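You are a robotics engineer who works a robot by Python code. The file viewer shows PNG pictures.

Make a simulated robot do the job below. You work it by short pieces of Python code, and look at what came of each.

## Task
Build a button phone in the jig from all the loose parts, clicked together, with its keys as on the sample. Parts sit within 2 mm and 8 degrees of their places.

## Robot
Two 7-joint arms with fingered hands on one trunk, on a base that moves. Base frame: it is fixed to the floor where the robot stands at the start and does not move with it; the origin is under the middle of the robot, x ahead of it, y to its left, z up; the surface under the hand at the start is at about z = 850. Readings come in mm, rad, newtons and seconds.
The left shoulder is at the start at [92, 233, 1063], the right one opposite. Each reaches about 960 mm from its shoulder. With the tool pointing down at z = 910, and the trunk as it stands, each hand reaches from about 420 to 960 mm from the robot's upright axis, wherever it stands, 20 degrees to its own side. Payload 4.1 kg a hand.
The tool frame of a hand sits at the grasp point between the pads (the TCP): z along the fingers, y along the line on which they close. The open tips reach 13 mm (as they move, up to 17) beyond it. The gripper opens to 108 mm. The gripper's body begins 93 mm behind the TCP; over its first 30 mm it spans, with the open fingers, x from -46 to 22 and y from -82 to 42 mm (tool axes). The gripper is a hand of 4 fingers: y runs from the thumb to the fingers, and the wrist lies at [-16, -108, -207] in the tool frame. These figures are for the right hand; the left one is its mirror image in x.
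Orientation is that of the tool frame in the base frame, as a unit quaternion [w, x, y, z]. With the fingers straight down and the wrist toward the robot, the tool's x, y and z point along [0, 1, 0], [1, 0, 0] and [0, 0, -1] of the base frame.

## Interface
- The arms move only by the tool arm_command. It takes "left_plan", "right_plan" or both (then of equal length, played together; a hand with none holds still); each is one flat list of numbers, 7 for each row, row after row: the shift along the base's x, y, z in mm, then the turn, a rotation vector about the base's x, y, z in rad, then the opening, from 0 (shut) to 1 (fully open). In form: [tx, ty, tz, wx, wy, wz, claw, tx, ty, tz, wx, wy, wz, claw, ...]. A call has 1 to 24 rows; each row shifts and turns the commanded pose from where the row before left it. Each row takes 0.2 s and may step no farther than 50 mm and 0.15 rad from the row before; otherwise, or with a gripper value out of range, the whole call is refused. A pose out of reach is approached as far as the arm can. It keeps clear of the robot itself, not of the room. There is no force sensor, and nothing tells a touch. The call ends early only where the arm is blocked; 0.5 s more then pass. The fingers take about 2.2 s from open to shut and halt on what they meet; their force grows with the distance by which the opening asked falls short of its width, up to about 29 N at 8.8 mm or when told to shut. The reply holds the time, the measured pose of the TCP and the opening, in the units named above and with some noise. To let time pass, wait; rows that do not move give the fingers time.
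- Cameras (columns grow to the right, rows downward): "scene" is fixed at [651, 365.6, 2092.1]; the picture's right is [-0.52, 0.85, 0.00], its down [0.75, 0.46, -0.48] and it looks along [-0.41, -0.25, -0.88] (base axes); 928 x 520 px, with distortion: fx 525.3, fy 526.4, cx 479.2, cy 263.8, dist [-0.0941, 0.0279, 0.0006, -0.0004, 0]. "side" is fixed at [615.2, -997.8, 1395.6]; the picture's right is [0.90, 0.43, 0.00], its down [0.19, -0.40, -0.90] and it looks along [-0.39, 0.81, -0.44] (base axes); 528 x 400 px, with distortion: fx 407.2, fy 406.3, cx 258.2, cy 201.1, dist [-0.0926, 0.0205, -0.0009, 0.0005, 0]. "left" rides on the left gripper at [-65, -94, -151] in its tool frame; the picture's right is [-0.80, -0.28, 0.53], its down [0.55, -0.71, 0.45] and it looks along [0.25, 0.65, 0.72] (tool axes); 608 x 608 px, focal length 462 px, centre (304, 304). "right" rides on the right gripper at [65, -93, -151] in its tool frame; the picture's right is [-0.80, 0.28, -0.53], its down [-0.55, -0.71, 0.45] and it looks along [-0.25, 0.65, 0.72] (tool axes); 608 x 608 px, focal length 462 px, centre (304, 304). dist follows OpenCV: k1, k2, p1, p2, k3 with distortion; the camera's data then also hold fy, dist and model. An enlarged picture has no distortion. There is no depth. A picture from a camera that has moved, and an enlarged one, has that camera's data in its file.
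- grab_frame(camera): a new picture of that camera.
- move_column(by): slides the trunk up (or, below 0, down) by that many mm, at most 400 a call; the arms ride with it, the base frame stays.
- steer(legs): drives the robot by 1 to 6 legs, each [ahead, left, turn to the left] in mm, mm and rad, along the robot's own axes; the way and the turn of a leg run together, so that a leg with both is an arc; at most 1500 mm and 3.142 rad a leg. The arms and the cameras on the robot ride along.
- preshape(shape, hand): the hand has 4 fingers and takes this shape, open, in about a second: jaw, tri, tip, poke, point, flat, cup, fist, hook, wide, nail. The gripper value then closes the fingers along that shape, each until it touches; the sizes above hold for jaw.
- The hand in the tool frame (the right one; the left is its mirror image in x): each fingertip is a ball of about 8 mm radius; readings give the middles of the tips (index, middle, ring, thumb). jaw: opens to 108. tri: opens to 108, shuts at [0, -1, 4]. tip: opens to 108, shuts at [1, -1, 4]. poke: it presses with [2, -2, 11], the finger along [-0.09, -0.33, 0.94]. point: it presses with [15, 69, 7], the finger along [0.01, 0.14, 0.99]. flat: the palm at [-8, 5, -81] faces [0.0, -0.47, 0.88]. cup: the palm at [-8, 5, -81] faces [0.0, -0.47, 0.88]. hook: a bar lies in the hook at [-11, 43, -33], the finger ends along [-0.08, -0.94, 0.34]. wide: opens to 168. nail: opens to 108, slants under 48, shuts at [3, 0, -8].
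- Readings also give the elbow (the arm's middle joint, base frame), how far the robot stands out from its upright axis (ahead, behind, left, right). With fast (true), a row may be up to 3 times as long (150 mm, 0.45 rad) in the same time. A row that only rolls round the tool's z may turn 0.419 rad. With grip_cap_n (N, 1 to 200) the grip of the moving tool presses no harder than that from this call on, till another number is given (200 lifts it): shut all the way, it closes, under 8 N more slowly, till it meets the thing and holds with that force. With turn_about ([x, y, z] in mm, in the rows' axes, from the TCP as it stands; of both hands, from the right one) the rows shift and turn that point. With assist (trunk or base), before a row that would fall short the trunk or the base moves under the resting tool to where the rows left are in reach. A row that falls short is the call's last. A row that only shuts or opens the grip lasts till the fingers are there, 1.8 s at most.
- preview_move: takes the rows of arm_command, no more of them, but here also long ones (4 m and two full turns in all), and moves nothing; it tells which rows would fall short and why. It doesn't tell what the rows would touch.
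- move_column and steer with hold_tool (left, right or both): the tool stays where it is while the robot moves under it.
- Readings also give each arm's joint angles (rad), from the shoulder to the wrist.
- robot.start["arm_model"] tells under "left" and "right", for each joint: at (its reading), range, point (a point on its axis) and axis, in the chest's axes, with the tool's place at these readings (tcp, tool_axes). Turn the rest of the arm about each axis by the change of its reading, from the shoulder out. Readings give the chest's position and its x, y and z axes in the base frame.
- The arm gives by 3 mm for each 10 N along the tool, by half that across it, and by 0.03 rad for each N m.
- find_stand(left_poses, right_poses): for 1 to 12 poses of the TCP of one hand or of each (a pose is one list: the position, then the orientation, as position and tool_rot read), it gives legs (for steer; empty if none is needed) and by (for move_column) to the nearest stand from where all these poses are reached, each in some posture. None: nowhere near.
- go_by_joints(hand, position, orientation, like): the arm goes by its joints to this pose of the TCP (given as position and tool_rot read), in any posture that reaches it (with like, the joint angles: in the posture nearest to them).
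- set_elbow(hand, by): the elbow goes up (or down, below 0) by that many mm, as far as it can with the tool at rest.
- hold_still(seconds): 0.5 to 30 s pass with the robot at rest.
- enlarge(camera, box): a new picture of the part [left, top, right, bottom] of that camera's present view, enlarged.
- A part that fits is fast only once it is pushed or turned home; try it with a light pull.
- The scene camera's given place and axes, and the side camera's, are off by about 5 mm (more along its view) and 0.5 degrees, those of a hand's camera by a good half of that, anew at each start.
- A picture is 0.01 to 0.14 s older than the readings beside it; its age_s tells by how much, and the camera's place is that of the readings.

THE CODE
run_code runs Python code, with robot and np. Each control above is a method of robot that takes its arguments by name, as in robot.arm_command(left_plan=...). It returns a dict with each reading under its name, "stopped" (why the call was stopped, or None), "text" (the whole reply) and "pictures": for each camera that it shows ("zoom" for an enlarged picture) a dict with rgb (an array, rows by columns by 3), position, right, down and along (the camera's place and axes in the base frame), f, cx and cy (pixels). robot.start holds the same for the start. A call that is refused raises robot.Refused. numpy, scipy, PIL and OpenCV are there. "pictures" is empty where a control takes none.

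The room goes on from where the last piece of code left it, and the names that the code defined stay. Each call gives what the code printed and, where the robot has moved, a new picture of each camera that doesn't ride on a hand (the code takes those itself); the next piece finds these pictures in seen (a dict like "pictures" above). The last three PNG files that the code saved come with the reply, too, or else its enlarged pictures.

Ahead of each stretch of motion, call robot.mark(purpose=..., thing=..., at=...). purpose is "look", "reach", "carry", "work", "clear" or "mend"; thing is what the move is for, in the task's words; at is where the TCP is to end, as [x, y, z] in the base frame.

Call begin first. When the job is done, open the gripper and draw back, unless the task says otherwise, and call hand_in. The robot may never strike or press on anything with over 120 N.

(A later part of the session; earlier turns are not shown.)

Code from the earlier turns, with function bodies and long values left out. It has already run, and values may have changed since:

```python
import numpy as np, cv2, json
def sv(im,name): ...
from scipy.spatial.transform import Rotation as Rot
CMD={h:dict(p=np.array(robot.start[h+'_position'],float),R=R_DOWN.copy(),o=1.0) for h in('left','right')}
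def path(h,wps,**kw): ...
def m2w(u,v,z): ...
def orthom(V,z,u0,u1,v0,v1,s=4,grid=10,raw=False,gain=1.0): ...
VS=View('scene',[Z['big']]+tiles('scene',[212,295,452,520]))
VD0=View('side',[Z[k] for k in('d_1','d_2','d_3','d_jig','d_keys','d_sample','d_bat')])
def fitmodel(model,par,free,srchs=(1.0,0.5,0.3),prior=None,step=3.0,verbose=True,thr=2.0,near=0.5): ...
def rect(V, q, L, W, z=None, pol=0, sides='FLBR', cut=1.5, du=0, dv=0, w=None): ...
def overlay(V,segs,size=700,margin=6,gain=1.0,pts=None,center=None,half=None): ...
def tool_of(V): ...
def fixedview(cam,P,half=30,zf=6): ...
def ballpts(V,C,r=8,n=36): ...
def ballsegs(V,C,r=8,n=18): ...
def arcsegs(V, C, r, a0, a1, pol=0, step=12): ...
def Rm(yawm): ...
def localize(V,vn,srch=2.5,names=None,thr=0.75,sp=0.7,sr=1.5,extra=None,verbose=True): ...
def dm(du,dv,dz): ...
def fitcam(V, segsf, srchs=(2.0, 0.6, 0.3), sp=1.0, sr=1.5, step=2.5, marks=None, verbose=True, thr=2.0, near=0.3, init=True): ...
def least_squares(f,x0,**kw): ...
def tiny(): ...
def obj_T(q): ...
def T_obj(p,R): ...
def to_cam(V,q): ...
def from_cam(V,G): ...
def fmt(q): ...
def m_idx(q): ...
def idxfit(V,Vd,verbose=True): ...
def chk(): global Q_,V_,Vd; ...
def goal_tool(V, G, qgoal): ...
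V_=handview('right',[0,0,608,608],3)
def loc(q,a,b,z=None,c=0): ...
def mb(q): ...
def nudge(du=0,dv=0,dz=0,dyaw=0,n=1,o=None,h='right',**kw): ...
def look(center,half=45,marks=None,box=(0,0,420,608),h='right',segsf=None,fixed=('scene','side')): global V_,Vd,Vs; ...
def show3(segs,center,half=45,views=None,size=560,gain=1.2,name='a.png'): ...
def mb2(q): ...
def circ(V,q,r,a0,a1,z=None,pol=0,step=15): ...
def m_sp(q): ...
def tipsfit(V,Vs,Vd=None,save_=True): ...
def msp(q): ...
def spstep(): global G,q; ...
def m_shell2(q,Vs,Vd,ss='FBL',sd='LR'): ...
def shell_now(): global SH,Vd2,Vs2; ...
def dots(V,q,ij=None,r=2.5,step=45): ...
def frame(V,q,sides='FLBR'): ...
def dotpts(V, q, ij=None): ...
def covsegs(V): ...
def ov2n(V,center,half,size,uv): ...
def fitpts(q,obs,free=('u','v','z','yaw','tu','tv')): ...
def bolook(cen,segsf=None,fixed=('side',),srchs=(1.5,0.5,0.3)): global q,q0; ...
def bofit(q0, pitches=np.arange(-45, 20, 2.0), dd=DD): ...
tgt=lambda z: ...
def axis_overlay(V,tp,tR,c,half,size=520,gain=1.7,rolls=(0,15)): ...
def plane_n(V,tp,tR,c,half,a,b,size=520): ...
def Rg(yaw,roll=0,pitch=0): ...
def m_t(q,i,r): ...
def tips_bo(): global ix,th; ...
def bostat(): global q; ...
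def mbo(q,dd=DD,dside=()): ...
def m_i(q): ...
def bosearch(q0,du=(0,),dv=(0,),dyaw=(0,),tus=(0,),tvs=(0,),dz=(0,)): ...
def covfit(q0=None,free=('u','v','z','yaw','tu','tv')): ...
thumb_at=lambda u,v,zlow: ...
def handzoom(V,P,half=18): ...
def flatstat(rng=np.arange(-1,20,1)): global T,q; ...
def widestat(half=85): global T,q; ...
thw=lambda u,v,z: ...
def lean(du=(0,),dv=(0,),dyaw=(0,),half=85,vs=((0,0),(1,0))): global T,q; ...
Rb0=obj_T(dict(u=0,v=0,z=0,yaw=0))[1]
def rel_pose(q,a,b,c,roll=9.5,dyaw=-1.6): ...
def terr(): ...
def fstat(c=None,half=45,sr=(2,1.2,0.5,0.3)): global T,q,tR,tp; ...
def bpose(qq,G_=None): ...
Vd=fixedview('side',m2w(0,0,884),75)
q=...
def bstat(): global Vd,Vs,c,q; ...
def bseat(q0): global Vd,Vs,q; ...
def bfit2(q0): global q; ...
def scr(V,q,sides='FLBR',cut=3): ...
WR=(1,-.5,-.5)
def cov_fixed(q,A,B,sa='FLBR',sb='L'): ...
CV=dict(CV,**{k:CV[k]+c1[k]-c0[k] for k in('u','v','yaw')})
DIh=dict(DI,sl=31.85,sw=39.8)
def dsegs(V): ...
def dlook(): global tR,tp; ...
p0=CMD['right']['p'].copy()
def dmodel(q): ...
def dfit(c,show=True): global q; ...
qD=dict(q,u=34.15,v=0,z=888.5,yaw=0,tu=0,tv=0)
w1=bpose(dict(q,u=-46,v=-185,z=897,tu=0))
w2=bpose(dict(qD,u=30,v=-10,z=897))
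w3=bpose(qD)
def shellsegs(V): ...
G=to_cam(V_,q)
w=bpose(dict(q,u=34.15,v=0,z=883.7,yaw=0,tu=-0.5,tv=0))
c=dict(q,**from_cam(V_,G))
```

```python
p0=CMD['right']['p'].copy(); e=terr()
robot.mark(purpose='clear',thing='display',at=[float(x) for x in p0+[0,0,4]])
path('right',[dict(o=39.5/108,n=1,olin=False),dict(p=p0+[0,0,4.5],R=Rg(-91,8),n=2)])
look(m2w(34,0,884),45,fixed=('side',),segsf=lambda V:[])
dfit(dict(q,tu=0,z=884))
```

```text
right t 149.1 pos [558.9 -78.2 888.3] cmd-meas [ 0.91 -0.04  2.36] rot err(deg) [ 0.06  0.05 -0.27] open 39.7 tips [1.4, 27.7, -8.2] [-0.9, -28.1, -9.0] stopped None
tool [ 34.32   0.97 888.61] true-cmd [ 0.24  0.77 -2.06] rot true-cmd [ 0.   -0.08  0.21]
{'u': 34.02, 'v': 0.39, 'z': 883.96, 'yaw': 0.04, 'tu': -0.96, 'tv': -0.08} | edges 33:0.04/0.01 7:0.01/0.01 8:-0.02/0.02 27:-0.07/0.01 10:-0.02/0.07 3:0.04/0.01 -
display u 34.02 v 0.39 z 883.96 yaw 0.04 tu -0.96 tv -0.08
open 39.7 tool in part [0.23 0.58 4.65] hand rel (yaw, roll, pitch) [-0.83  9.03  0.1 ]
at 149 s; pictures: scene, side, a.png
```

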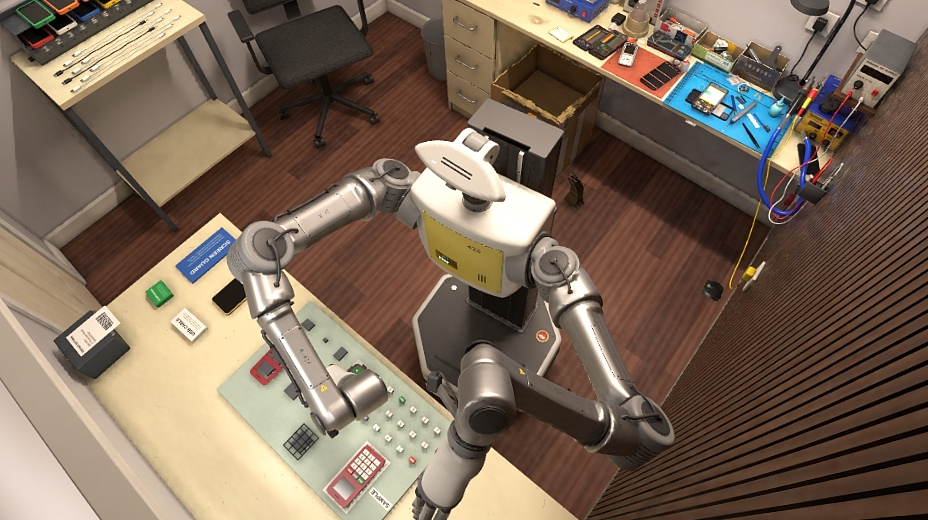

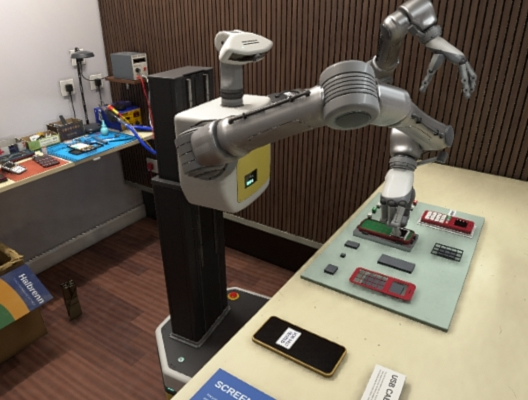

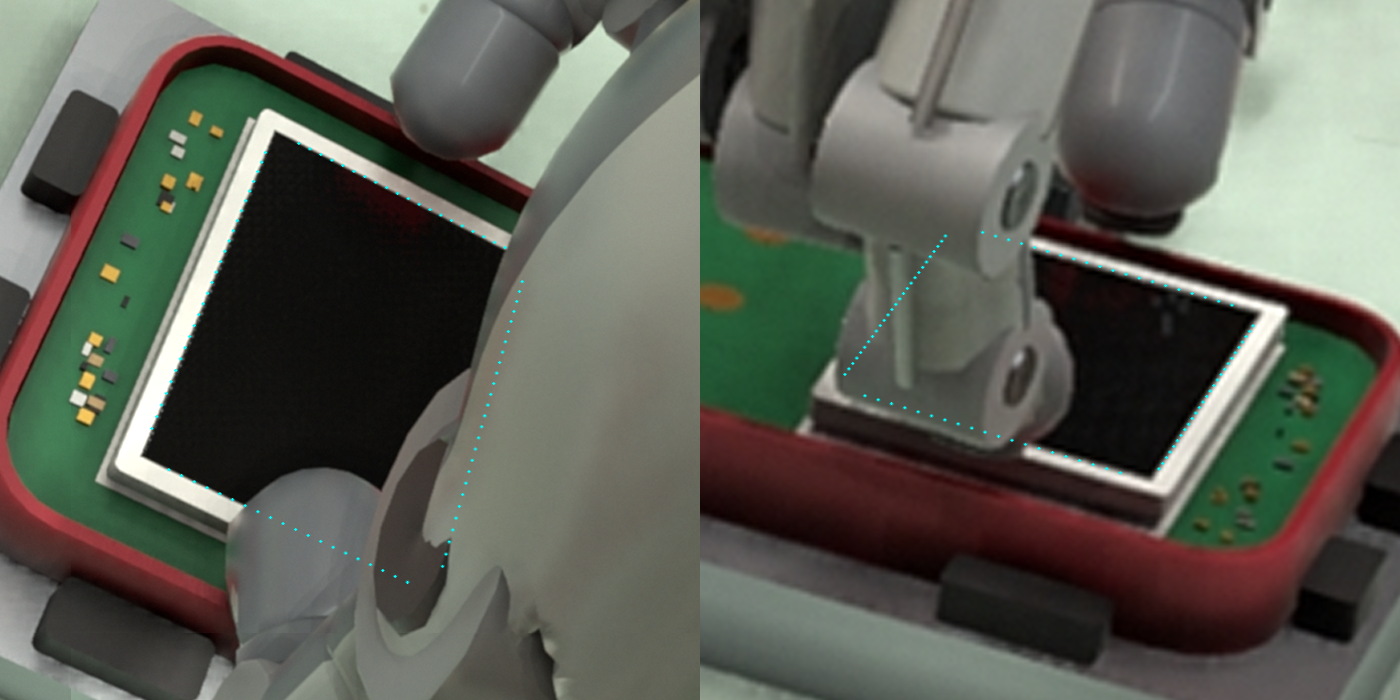

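```python
p0=CMD['right']['p'].copy()
robot.mark(purpose='work',thing='display',at=[float(x) for x in m2w(34,0.5,884)])
path('right',[dict(p=p0+dm(-0.6,-0.4,-0.5),R=Rg(-90,5),o=24/108,n=3,olin=False),dict(p=p0+dm(-0.6,-0.4,-3.3),n=1,ease=False),dict(p=p0+dm(-0.6,-0.4,-9.3),n=3,ease=False),dict(n=1)],grip_cap_n=200)
look(m2w(34,0,884),45,fixed=('side',),segsf=lambda V:[])
dfit(dict(q,tu=0,z=882.8))
```

```text
right t 151.2 pos [561.  -78.6 881.7] cmd-meas [-1.84  0.06 -0.34] rot err(deg) [-0.01  0.17  0.02] open 24.7 tips [1.6, 17.8, -9.4] [-0.8, -20.0, -9.8] stopped None
tool [ 34.59   0.73 882.56] true-cmd [1.11 0.92 1.19] rot true-cmd [-0.15 -0.12  0.03]
{'u': 34.11, 'v': 0.23, 'z': 882.77, 'yaw': -0.23, 'tu': 0.03, 'tv': 0.31} | edges 33:0.01/0.00 8:-0.00/0.01 9:-0.03/0.01 26:-0.02/0.01 4:-0.02/0.04 - 1:0.01/0.00
display u 34.11 v 0.23 z 882.77 yaw -0.23 tu 0.03 tv 0.31
open 24.7 tool in part [ 0.48  0.5  -0.21] hand rel (yaw, roll, pitch) [ 0.26  5.1  -0.44]
at 151 s; pictures: scene, side, a.png
```

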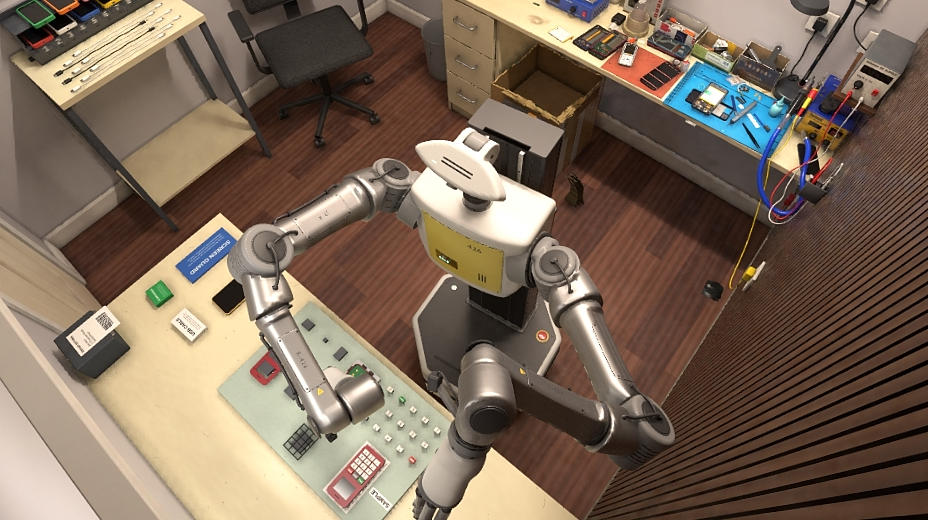

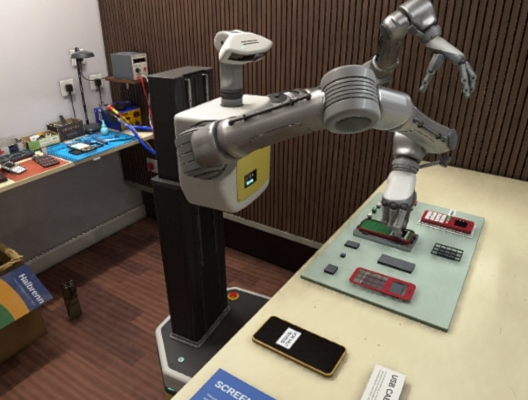

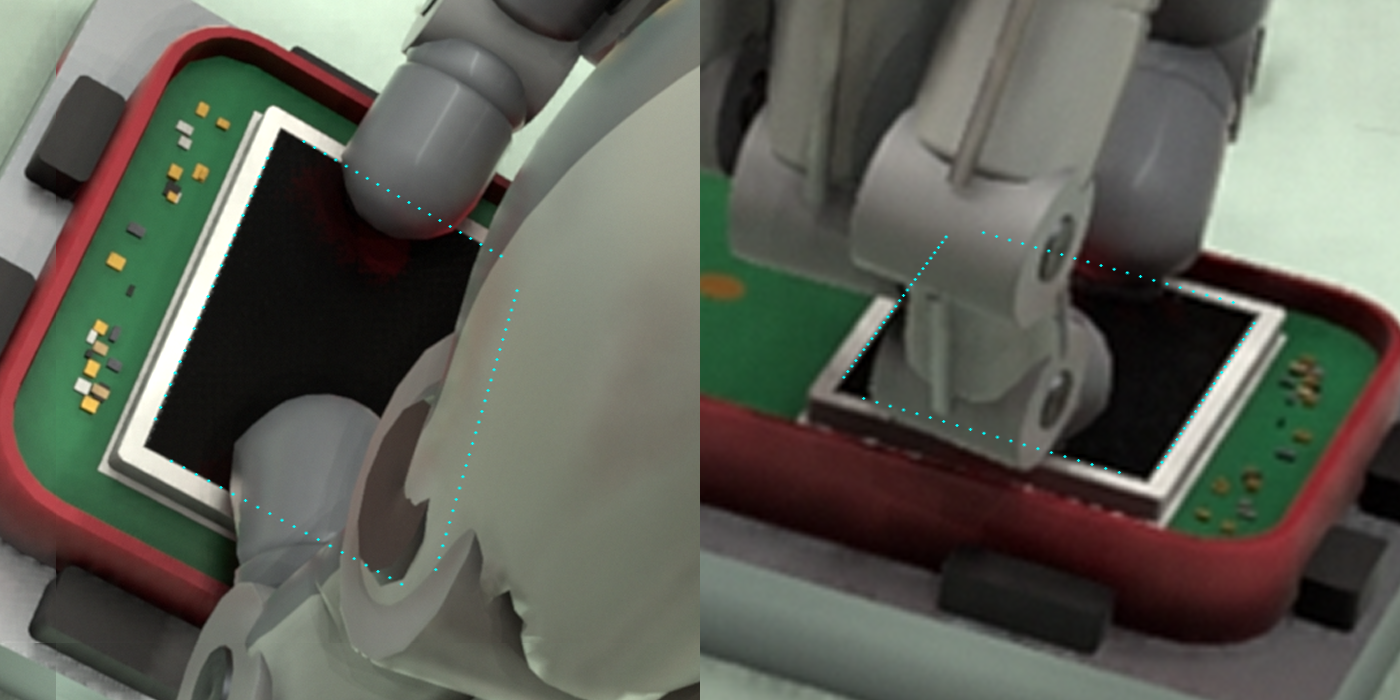

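```python
qDisp=dict(q)
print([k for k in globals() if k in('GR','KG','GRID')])
GR=dict(u=150.,v=0.,z=868.35,yaw=0,tu=0,tv=0,L=65.8,W=51.6)
sv(np.hstack([orthom(V,868.35,110,190,-35,35,s=9,gain=1.5) for V in (VS,VD0)]),'b.png')
GR=fitmodel(lambda q:rect(VS,q,q['L'],q['W'],pol=-1,sides='FLBR')+rect(VD0,q,q['L'],q['W'],pol=-1,sides='LB'),GR,['u','v','yaw'],srchs=(2.5,1.2,0.5))
print(fmt(GR))
```

```text
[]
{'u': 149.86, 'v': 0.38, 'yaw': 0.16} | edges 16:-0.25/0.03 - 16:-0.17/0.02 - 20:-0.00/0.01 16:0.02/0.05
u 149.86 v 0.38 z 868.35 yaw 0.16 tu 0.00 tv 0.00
at 151 s; pictures: b.png
```

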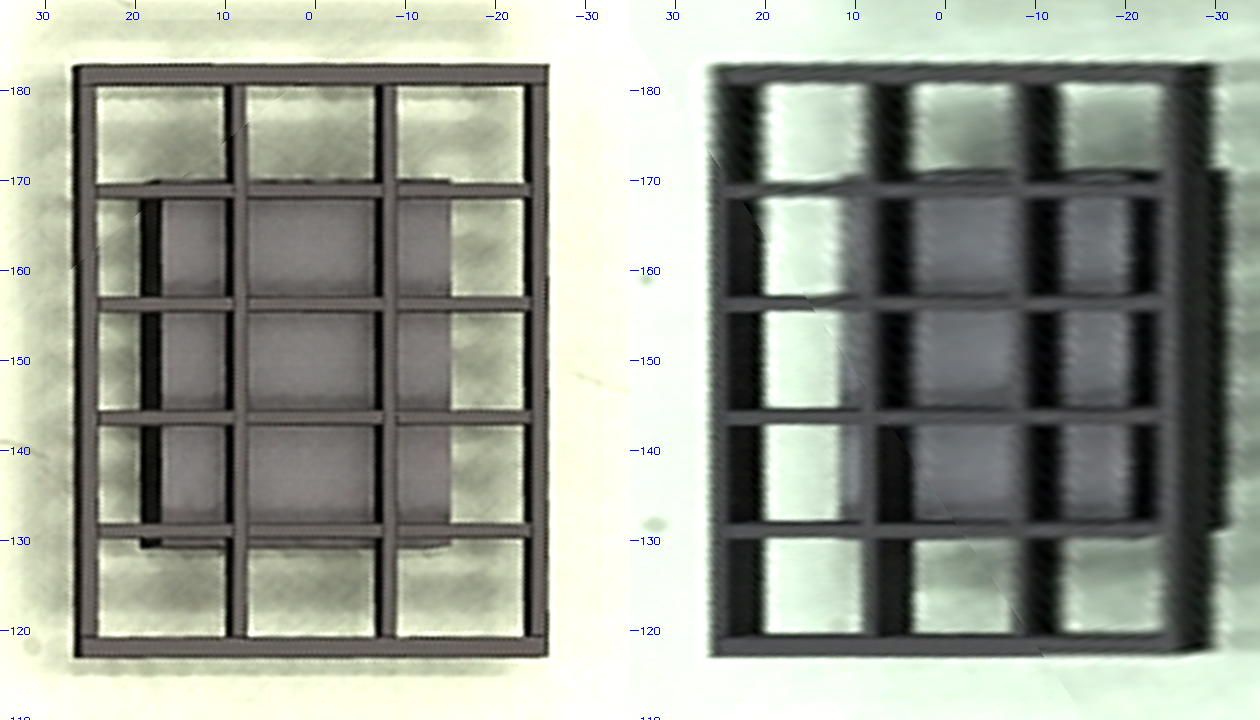

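```python
GR=dict(GR,u=150.,v=0.05,yaw=0,L=65.6,W=51.7)
pg,Rgr=rel_pose(GR,1.0,0.8,-1.7,roll=11,dyaw=-2)
p0=CMD['right']['p'].copy()
robot.mark(purpose='reach',thing='key grid',at=[float(x) for x in pg])
path('right',[dict(p=p0+dm(4,0,16),n=2),dict(p=pg+dm(-8,0,26),R=Rgr,o=48.5/108,n=5,olin=False),dict(p=pg+dm(0,0,9.5),n=2)],grip_cap_n=5)
look(m2w(150,0,869),45,fixed=('side',),segsf=lambda V:[])
Vs2=fixedview('scene',m2w(0,0,880),75); Vd2=fixedview('side',m2w(0,0,880),75)
dd=fitmodel(lambda q:scr(Vd2,dict(q,sl=31.65,sw=39.4))+scr(Vs2,dict(q,sl=31.65,sw=39.4),'BR'),dict(qDisp,tu=0,tv=0),['u','v','z','yaw'],srchs=(1.5,0.8,0.4),step=1.0); print('display',fmt(dd))
def cells(V,q,ij,sides='FLBR',pol=1,cut=2):
    return [s for (i,j) in ij for s in rect(V,q,11.1,15.1,du=25.2-12.6*i,dv=16.6*(1-j),sides=sides,pol=pol,cut=cut)]
segs=[s for V in (V_,Vd) for s in rect(V,GR,65.6,51.7)+cells(V,GR,[(i,j) for i in range(5) for j in range(3)])]
show3(segs,m2w(150,0,870),48,views=(V_,Vd),size=800,gain=1.3)
sv(np.hstack([overlay(V,scr(V,dd),500,center=m2w(10,0,882),half=70) for V in (Vs2,Vd2)]),'b.png')
```

```text
right t 153.4 pos [674.6 -96.8 875.1] cmd-meas [0.98 2.19 1.05] rot err(deg) [-0.07 -0.04 -0.11] open 48.6 tips [-0.6, 32.4, -7.0] [-1.8, -30.9, -8.8] stopped None
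tool [151.29   0.1  874.58] true-cmd [ 0.29 -0.75 -1.57] rot true-cmd [-0.01  0.06  0.11]
{'u': 33.98, 'v': -0.06, 'z': 882.7, 'yaw': -0.16} | edges 32:0.00/0.01 12:-0.02/0.01 33:0.00/0.01 15:-0.01/0.01 1:-0.00/0.00 -
display u 33.98 v -0.06 z 882.70 yaw -0.16 tu 0.00 tv 0.00
at 153 s; pictures: scene, side, a.png, b.png
```

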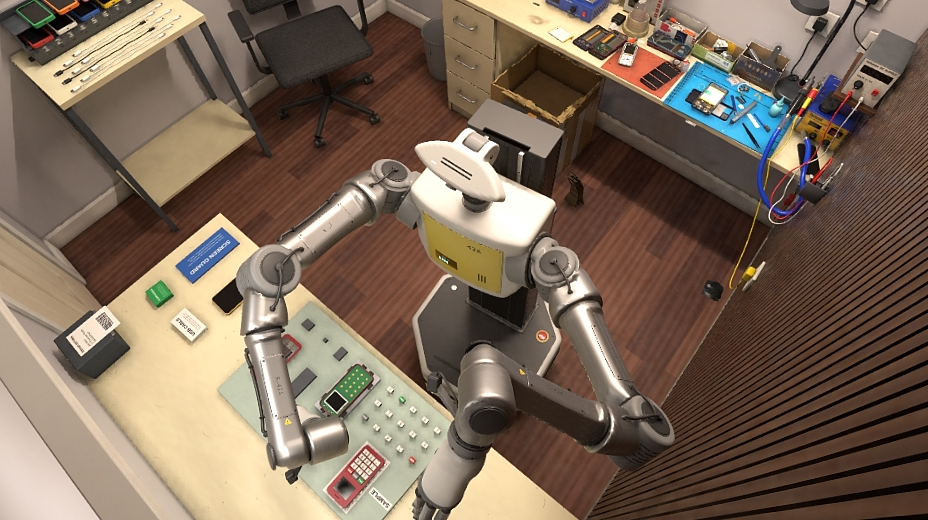

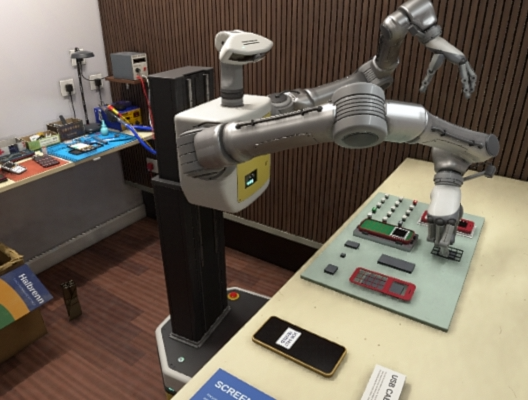

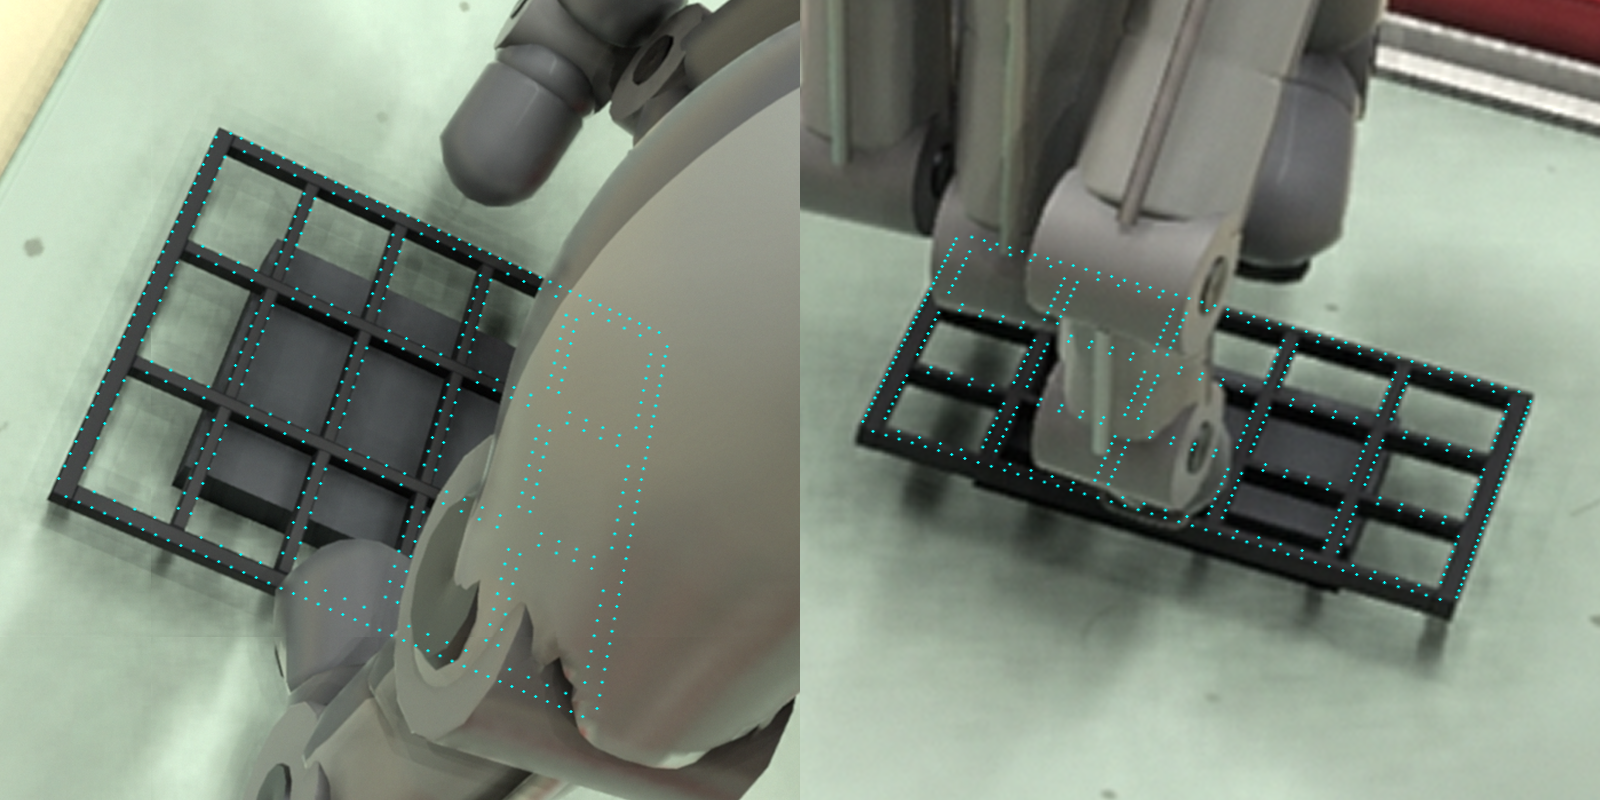

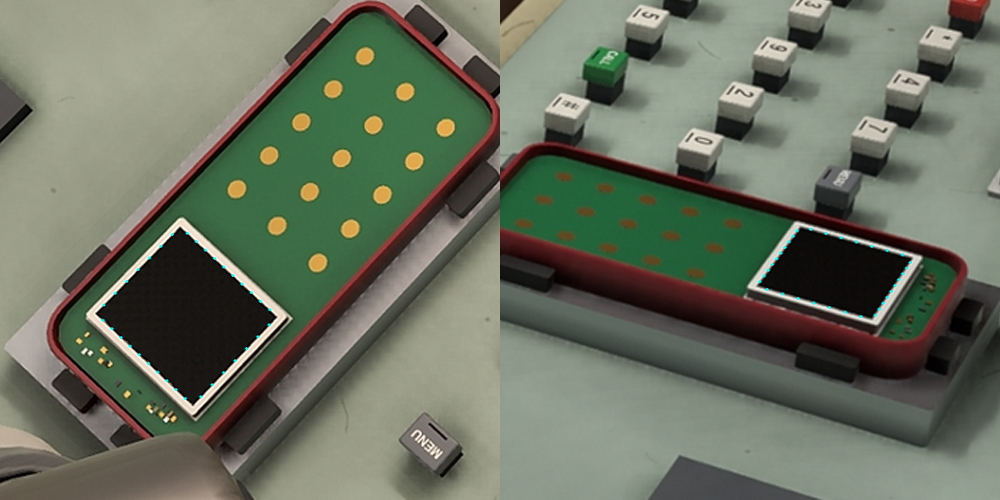

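```python
nudge(-0.2,0.7,-8.0,n=2)
def gmodel(q):
    # edges of the top face that stand against the light background
    return rect(V_,q,65.6,51.7,pol=-1,sides='R',cut=2)[:0]+[(V_,loc(q,10,-25.85),loc(q,31,-25.85),-1)]+cells(V_,q,[(0,0),(0,1),(0,2),(1,0)],sides='FL')+rect(Vd,q,65.6,51.7,pol=-1,sides='LB',cut=3)+cells(Vd,q,[(0,0),(0,1),(0,2),(1,0)],sides='FR')
def gfit(c,free=('u','v','z','yaw','tu','tv'),model=None,half=48,sr=(1.2,0.6,0.3)):
    global q
    q=fitmodel(model or gmodel,c,list(free),srchs=sr,step=1.0); print('grid',fmt(q))
    tp,tR=tool_of(V_); p,R=obj_T(q); print('open',V_.open,'tool in part',R.T@(tp-p),'hand rel (yaw, roll, pitch)',Rot.from_matrix((R@Rb0.T@Rg(-90)).T@tR).as_euler('yxz',degrees=True)[[2,0,1]]*[-1,1,1])
    show3([s for V in (V_,Vd) for s in rect(V,q,65.6,51.7)+cells(V,q,[(i,j) for i in range(5) for j in range(3)])],loc(q,0,0),half,views=(V_,Vd),size=800,gain=1.3)
look(m2w(150,0,869),45,fixed=('side',),segsf=lambda V:[])
gfit(GR)
```

```text
right t 154.0 pos [675.6 -94.9 866.8] cmd-meas [-0.12  1.01  1.35] rot err(deg) [ 0.05  0.06 -0.1 ] open 48.6 tips [-0.6, 32.4, -7.0] [-1.8, -30.9, -8.8] stopped None
tool [151.67   1.29 866.42] true-cmd [ 0.87 -0.26 -1.73] rot true-cmd [-0.06 -0.1   0.13]
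{'u': 149.92, 'v': 0.06, 'z': 868.66, 'yaw': 0.05, 'tu': -0.56, 'tv': 0.17} | edges 20:0.01/0.03 11:-0.02/0.00 7:0.05/0.00 11:-0.00/0.01 7:0.02/0.00 11:-0.02/0.02 7:-0.02/0.00 8:0.02/0.02 7:-0.01/0.02 27:0.00/0.04 34:-0.02/0.03 9:0.00/0.02 7:-0.01/0.03 9:-0.00/0.01 5:-0.01/0.04 9:0.00/0.01 5:0.11/0.02 9:-0.01/0.03 -
grid u 149.92 v 0.06 z 868.66 yaw 0.05 tu -0.56 tv 0.17
open 48.6 tool in part [ 1.77  1.22 -2.23] hand rel (yaw, roll, pitch) [-1.91 11.67 -0.19]
at 154 s; pictures: scene, side, a.png
```

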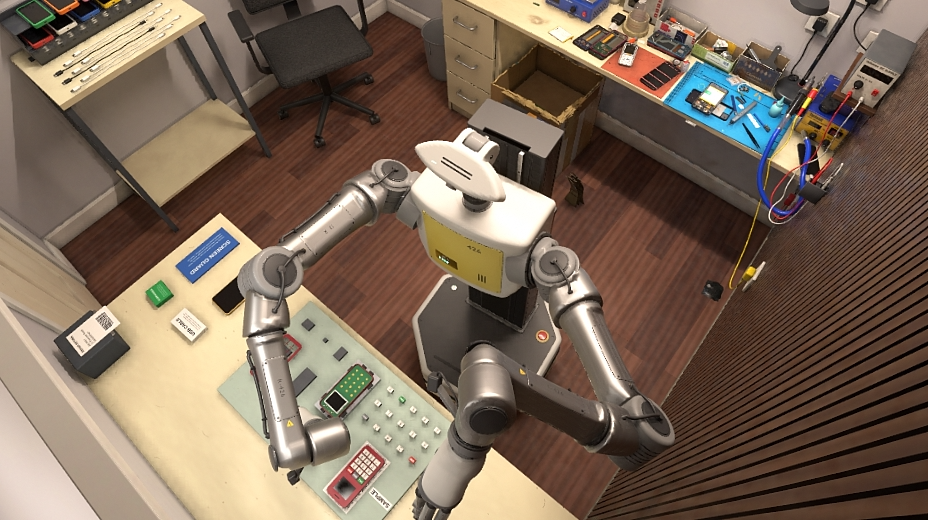

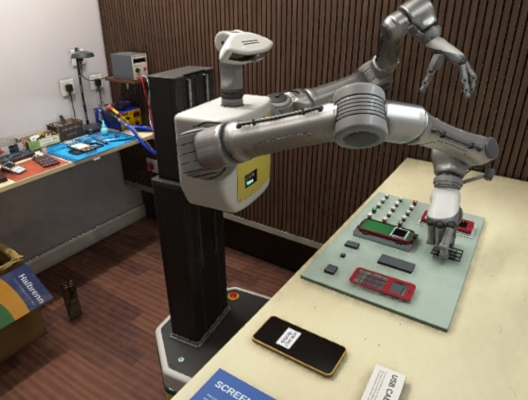

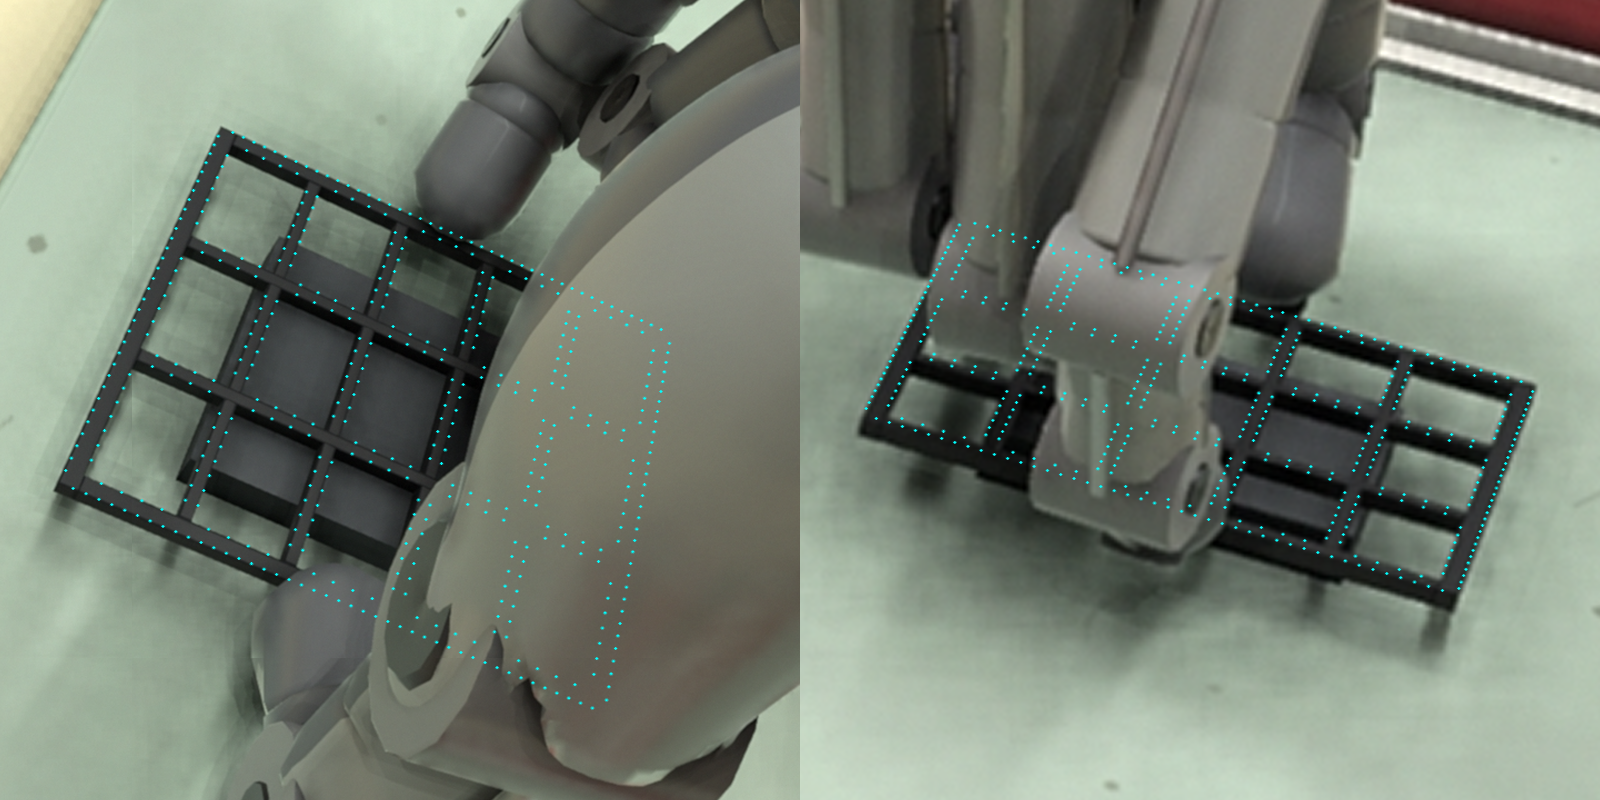

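```python
p0=CMD['right']['p'].copy(); qg_before=dict(q)
path('right',[dict(o=39/108,n=1,olin=False),dict(n=1)],grip_cap_n=5)
robot.mark(purpose='carry',thing='key grid',at=[float(x) for x in m2w(-23,1,885)])
path('right',[dict(p=p0+dm(0,0,7),n=2)])
look(m2w(150,0,875),45,fixed=('side',),segsf=lambda V:[])
gfit(dict(q,z=q['z']+6,tu=0,v=0.3,u=150.2),sr=(2.5,1.2,0.6,0.3))
```

```text
right t 155.1 pos [675.9 -95.1 868.7] cmd-meas [-0.42  1.21 -0.55] rot err(deg) [ 0.05  0.06 -0.1 ] open 44.8 tips [-0.1, 28.7, -7.4] [-0.7, -30.4, -8.5] stopped None
right t 156.0 pos [675.2 -96.1 872.6] cmd-meas [0.28 2.21 2.55] rot err(deg) [-0.07 -0.04 -0.11] open 44.1 tips [-0.1, 28.7, -7.4] [-0.7, -30.4, -8.5] stopped None
tool [151.77   0.72 872.77] true-cmd [ 0.97 -0.83 -2.38] rot true-cmd [ 0.03 -0.06  0.16]
{'u': 150.44, 'v': 0.97, 'z': 875.14, 'yaw': -0.18, 'tu': -3.41, 'tv': 1.66} | edges 20:-0.07/0.09 11:0.15/0.01 7:0.02/0.02 11:0.12/0.01 7:-0.09/0.03 11:0.04/0.02 7:-0.11/0.03 6:-0.13/0.01 7:0.20/0.03 9:-0.02/0.05 34:0.01/0.04 3:-0.04/0.05 - 6:-0.04/0.03 1:0.02/0.00 7:-0.06/0.01 1:0.07/0.00 4:-0.06/0.02 1:-0.11/0.00
grid u 150.44 v 0.97 z 875.14 yaw -0.18 tu -3.41 tv 1.66
open 44.1 tool in part [ 1.47 -0.31 -2.28] hand rel (yaw, roll, pitch) [-1.65 14.51 -1.52]
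at 156 s; pictures: scene, side, a.png
```

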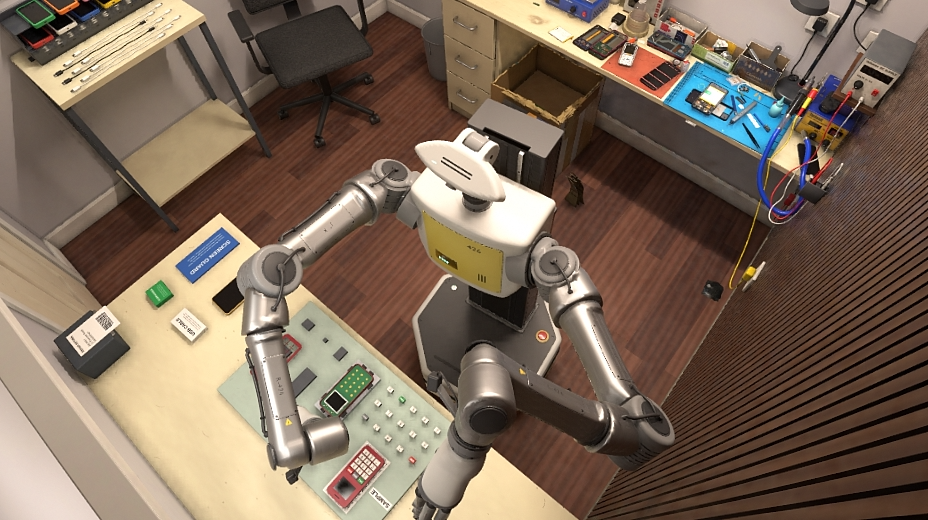

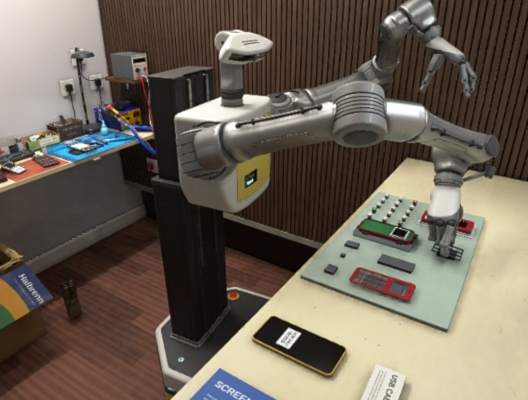

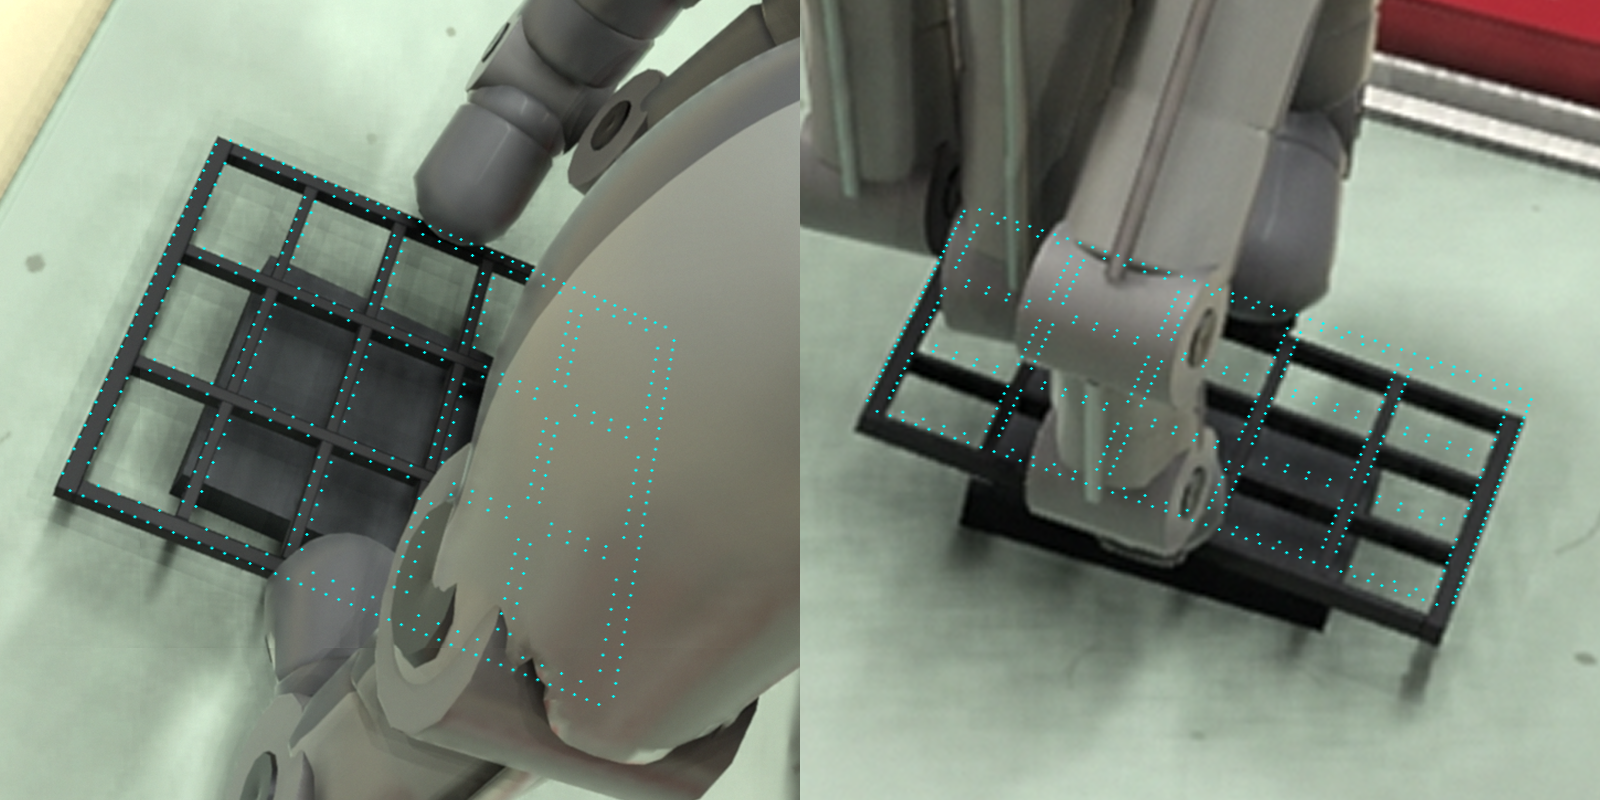

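```python
gfit(dict(q,z=874.0,tu=-7.5,v=0.2,tv=0,u=150),sr=(1.5,1.0,0.6,0.3))
```

```text
{'u': 150.31, 'v': -0.31, 'z': 873.54, 'yaw': -0.09, 'tu': -5.14, 'tv': 0.37} | edges 20:-0.01/0.01 11:0.01/0.01 7:0.00/0.00 11:0.01/0.00 7:-0.01/0.00 11:-0.02/0.02 7:-0.04/0.00 6:-0.06/0.01 7:0.00/0.00 27:-0.01/0.02 37:-0.04/0.03 9:-0.01/0.02 7:-0.01/0.01 9:-0.04/0.01 7:-0.03/0.03 9:-0.04/0.03 7:0.03/0.01 9:-0.04/0.02 7:-0.11/0.02
grid u 150.31 v -0.31 z 873.54 yaw -0.09 tu -5.14 tv 0.37
open 44.1 tool in part [ 1.52  1.03 -0.64] hand rel (yaw, roll, pitch) [-1.74 16.19 -0.17]
at 156 s; pictures: a.png
```

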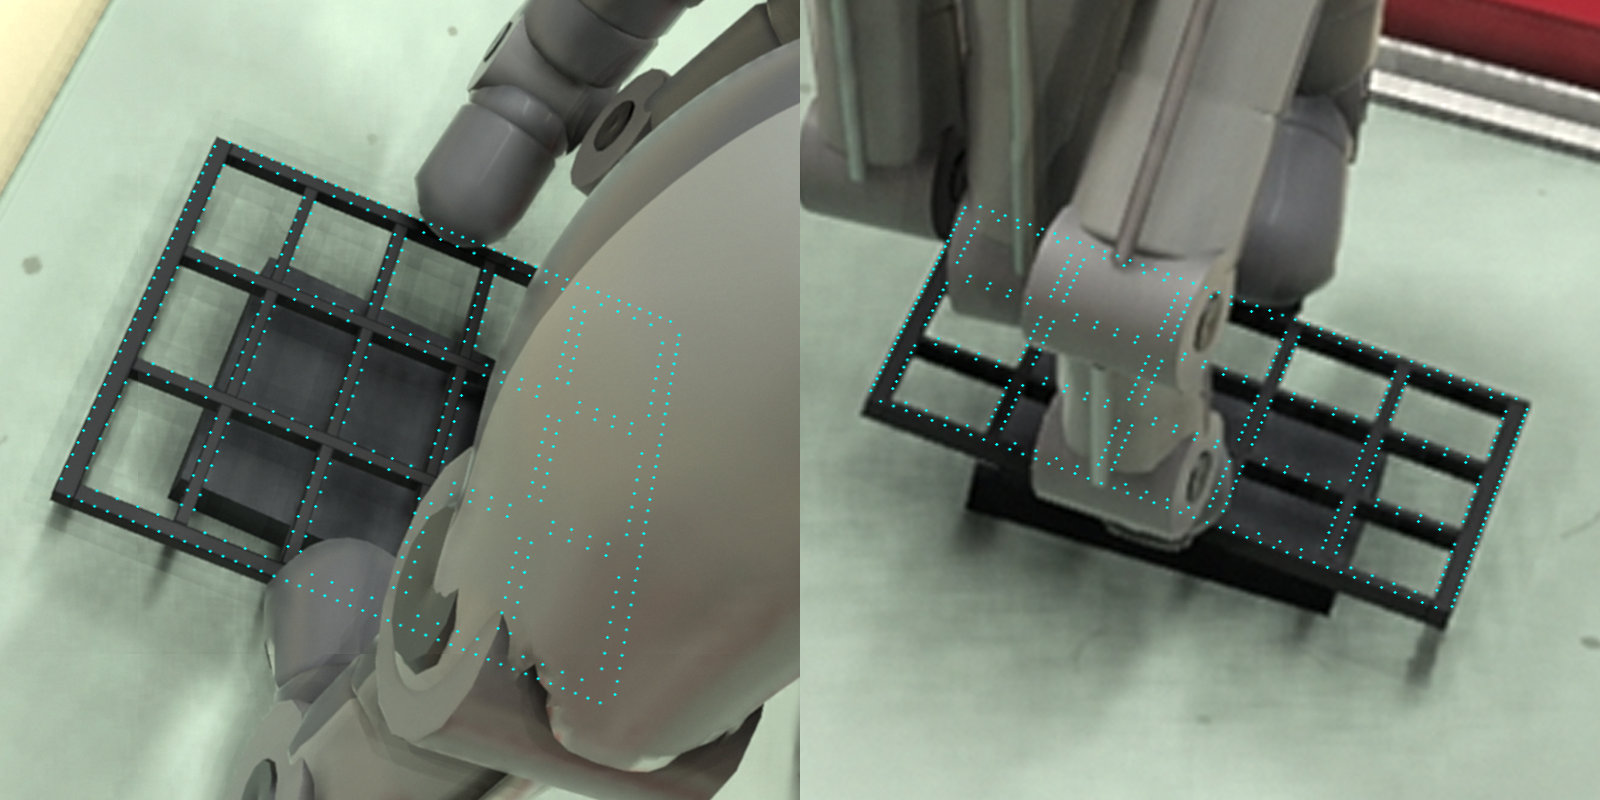

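```python
G=to_cam(V_,q)
qG=dict(q,u=-24.85,v=0,z=889.5,yaw=-0.05,tu=0,tv=0)
w1=bpose(dict(q,u=140,z=896,tu=-2)); w2=bpose(dict(qG,u=-18,z=896)); w3=bpose(qG)
path('right',[dict(w1,n=2,ease=False),dict(w2,n=7),dict(w3,n=2)])
look(m2w(-25,0,886),45,fixed=('side',),segsf=lambda V:scr(V,dict(qDisp,u=34.0,v=0,z=882.7,tu=0,tv=0,yaw=-0.1)))
c=dict(q,**from_cam(V_,G)); print('rigid',fmt(c))
gfit(c)
```

```text
right t 158.6 pos [503.7 -68.  890.1] cmd-meas [-1.41 -0.11  1.14] rot err(deg) [ 0.16 -0.21  0.05] open 44.1 tips [-0.1, 28.7, -7.4] [-0.7, -30.4, -8.5] stopped None
tool [-23.94   2.39 889.65] true-cmd [ 0.36  0.54 -1.59] rot true-cmd [-0.07  0.09 -0.01]
rigid u -25.46 v 1.37 z 890.29 yaw -0.23 tu -0.13 tv -0.11
{'u': -25.47, 'v': 1.46, 'z': 890.21, 'yaw': -0.33, 'tu': -1.35, 'tv': -0.02} | edges 21:0.02/0.01 11:0.03/0.00 5:0.00/0.00 11:0.00/0.01 5:-0.01/0.00 11:-0.02/0.01 5:0.02/0.03 11:-0.10/0.01 6:0.02/0.01 44:0.00/0.03 13:-0.11/0.03 1:0.06/0.00 - 1:-0.04/0.00 - 1:-0.17/0.00 - 1:-0.17/0.00 -
grid u -25.47 v 1.46 z 890.21 yaw -0.33 tu -1.35 tv -0.02
open 44.1 tool in part [ 1.54  0.94 -0.52] hand rel (yaw, roll, pitch) [-1.65 17.41 -0.23]
at 159 s; pictures: scene, side, a.png
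```

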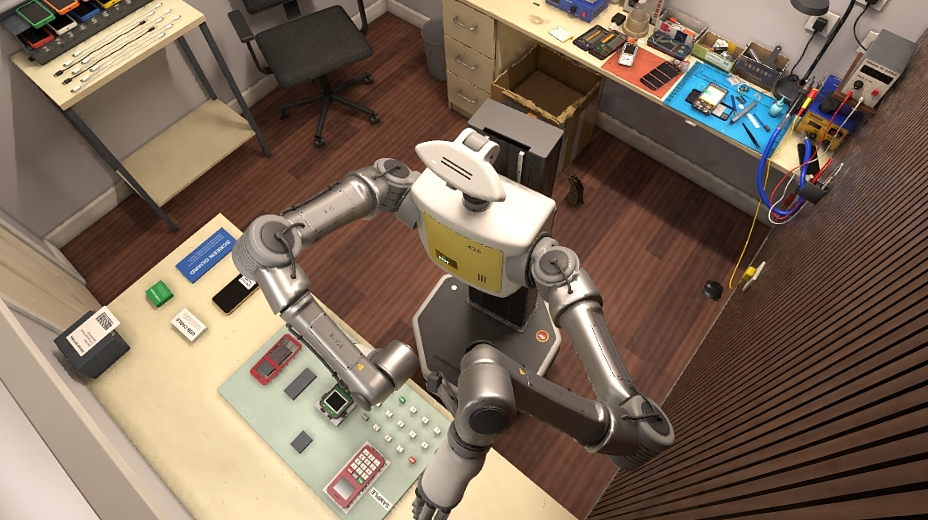

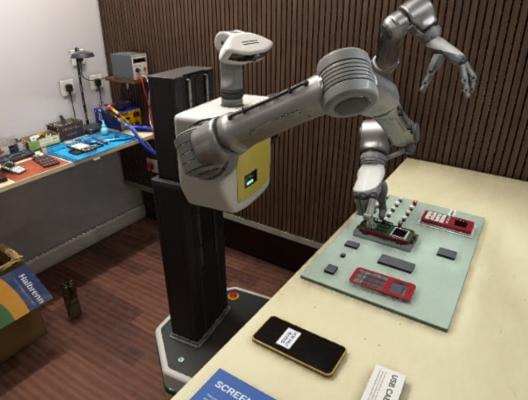

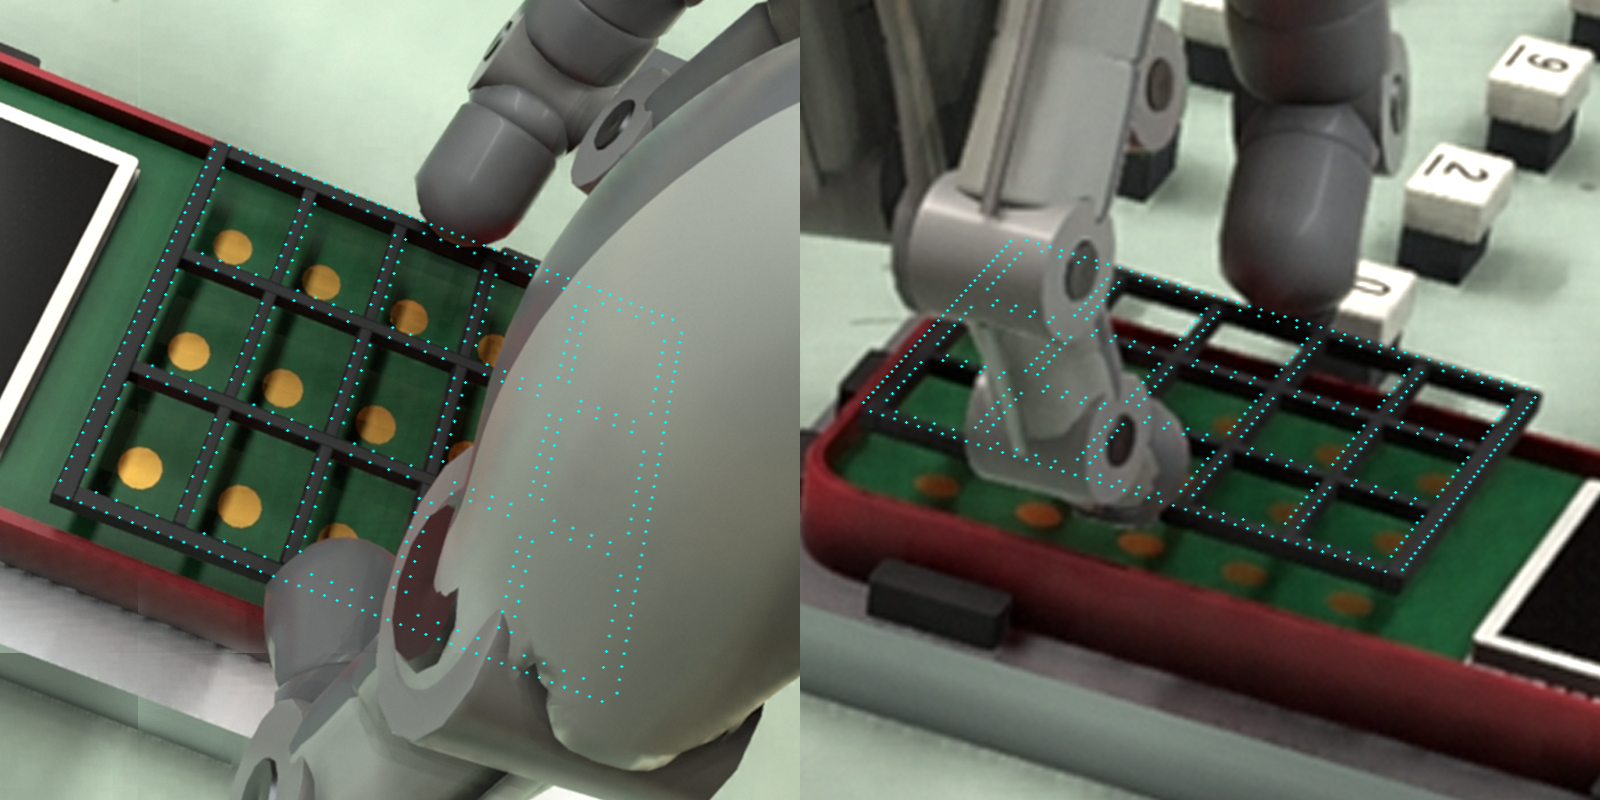

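```python
G=to_cam(V_,q)
w=bpose(dict(q,u=-24.9,v=0,z=885.2,yaw=-0.05,tu=-0.5,tv=0))
path('right',[dict(w,n=2)])
dispsegs=lambda V:scr(V,dict(qDisp,u=34.0,v=0,z=882.7,tu=0,tv=0,yaw=-0.1))
look(m2w(-25,0,886),45,fixed=('side',),segsf=dispsegs)
c=dict(q,**from_cam(V_,G)); print('rigid',fmt(c))
gfit(c)
```

```text
right t 159.9 pos [504.5 -70.7 884.8] cmd-meas [-1.85  1.07  1.46] rot err(deg) [-0.14 -0.24 -0.19] open 43.8 tips [-0.1, 28.7, -7.4] [-0.7, -30.4, -8.5] stopped None
tool [-22.66   0.05 884.67] true-cmd [ 1.06 -0.35 -1.59] rot true-cmd [0.09 0.23 0.23]
rigid u -24.19 v -0.89 z 885.20 yaw 0.19 tu -0.66 tv 0.14
{'u': -24.4, 'v': -0.86, 'z': 886.2, 'yaw': 0.11, 'tu': -0.67, 'tv': -1.65} | edges 20:-0.00/0.03 - 7:-0.04/0.00 - - 1:0.03/0.00 2:0.11/0.04 - 7:0.03/0.01 38:0.00/0.03 5:-0.01/0.04 - - - - 1:-0.06/0.00 - - -
grid u -24.40 v -0.86 z 886.20 yaw 0.11 tu -0.67 tv -1.65
open 43.8 tool in part [ 1.76  0.95 -1.49] hand rel (yaw, roll, pitch) [-1.57 17.37  1.57]
at 160 s; pictures: scene, side, a.png
```

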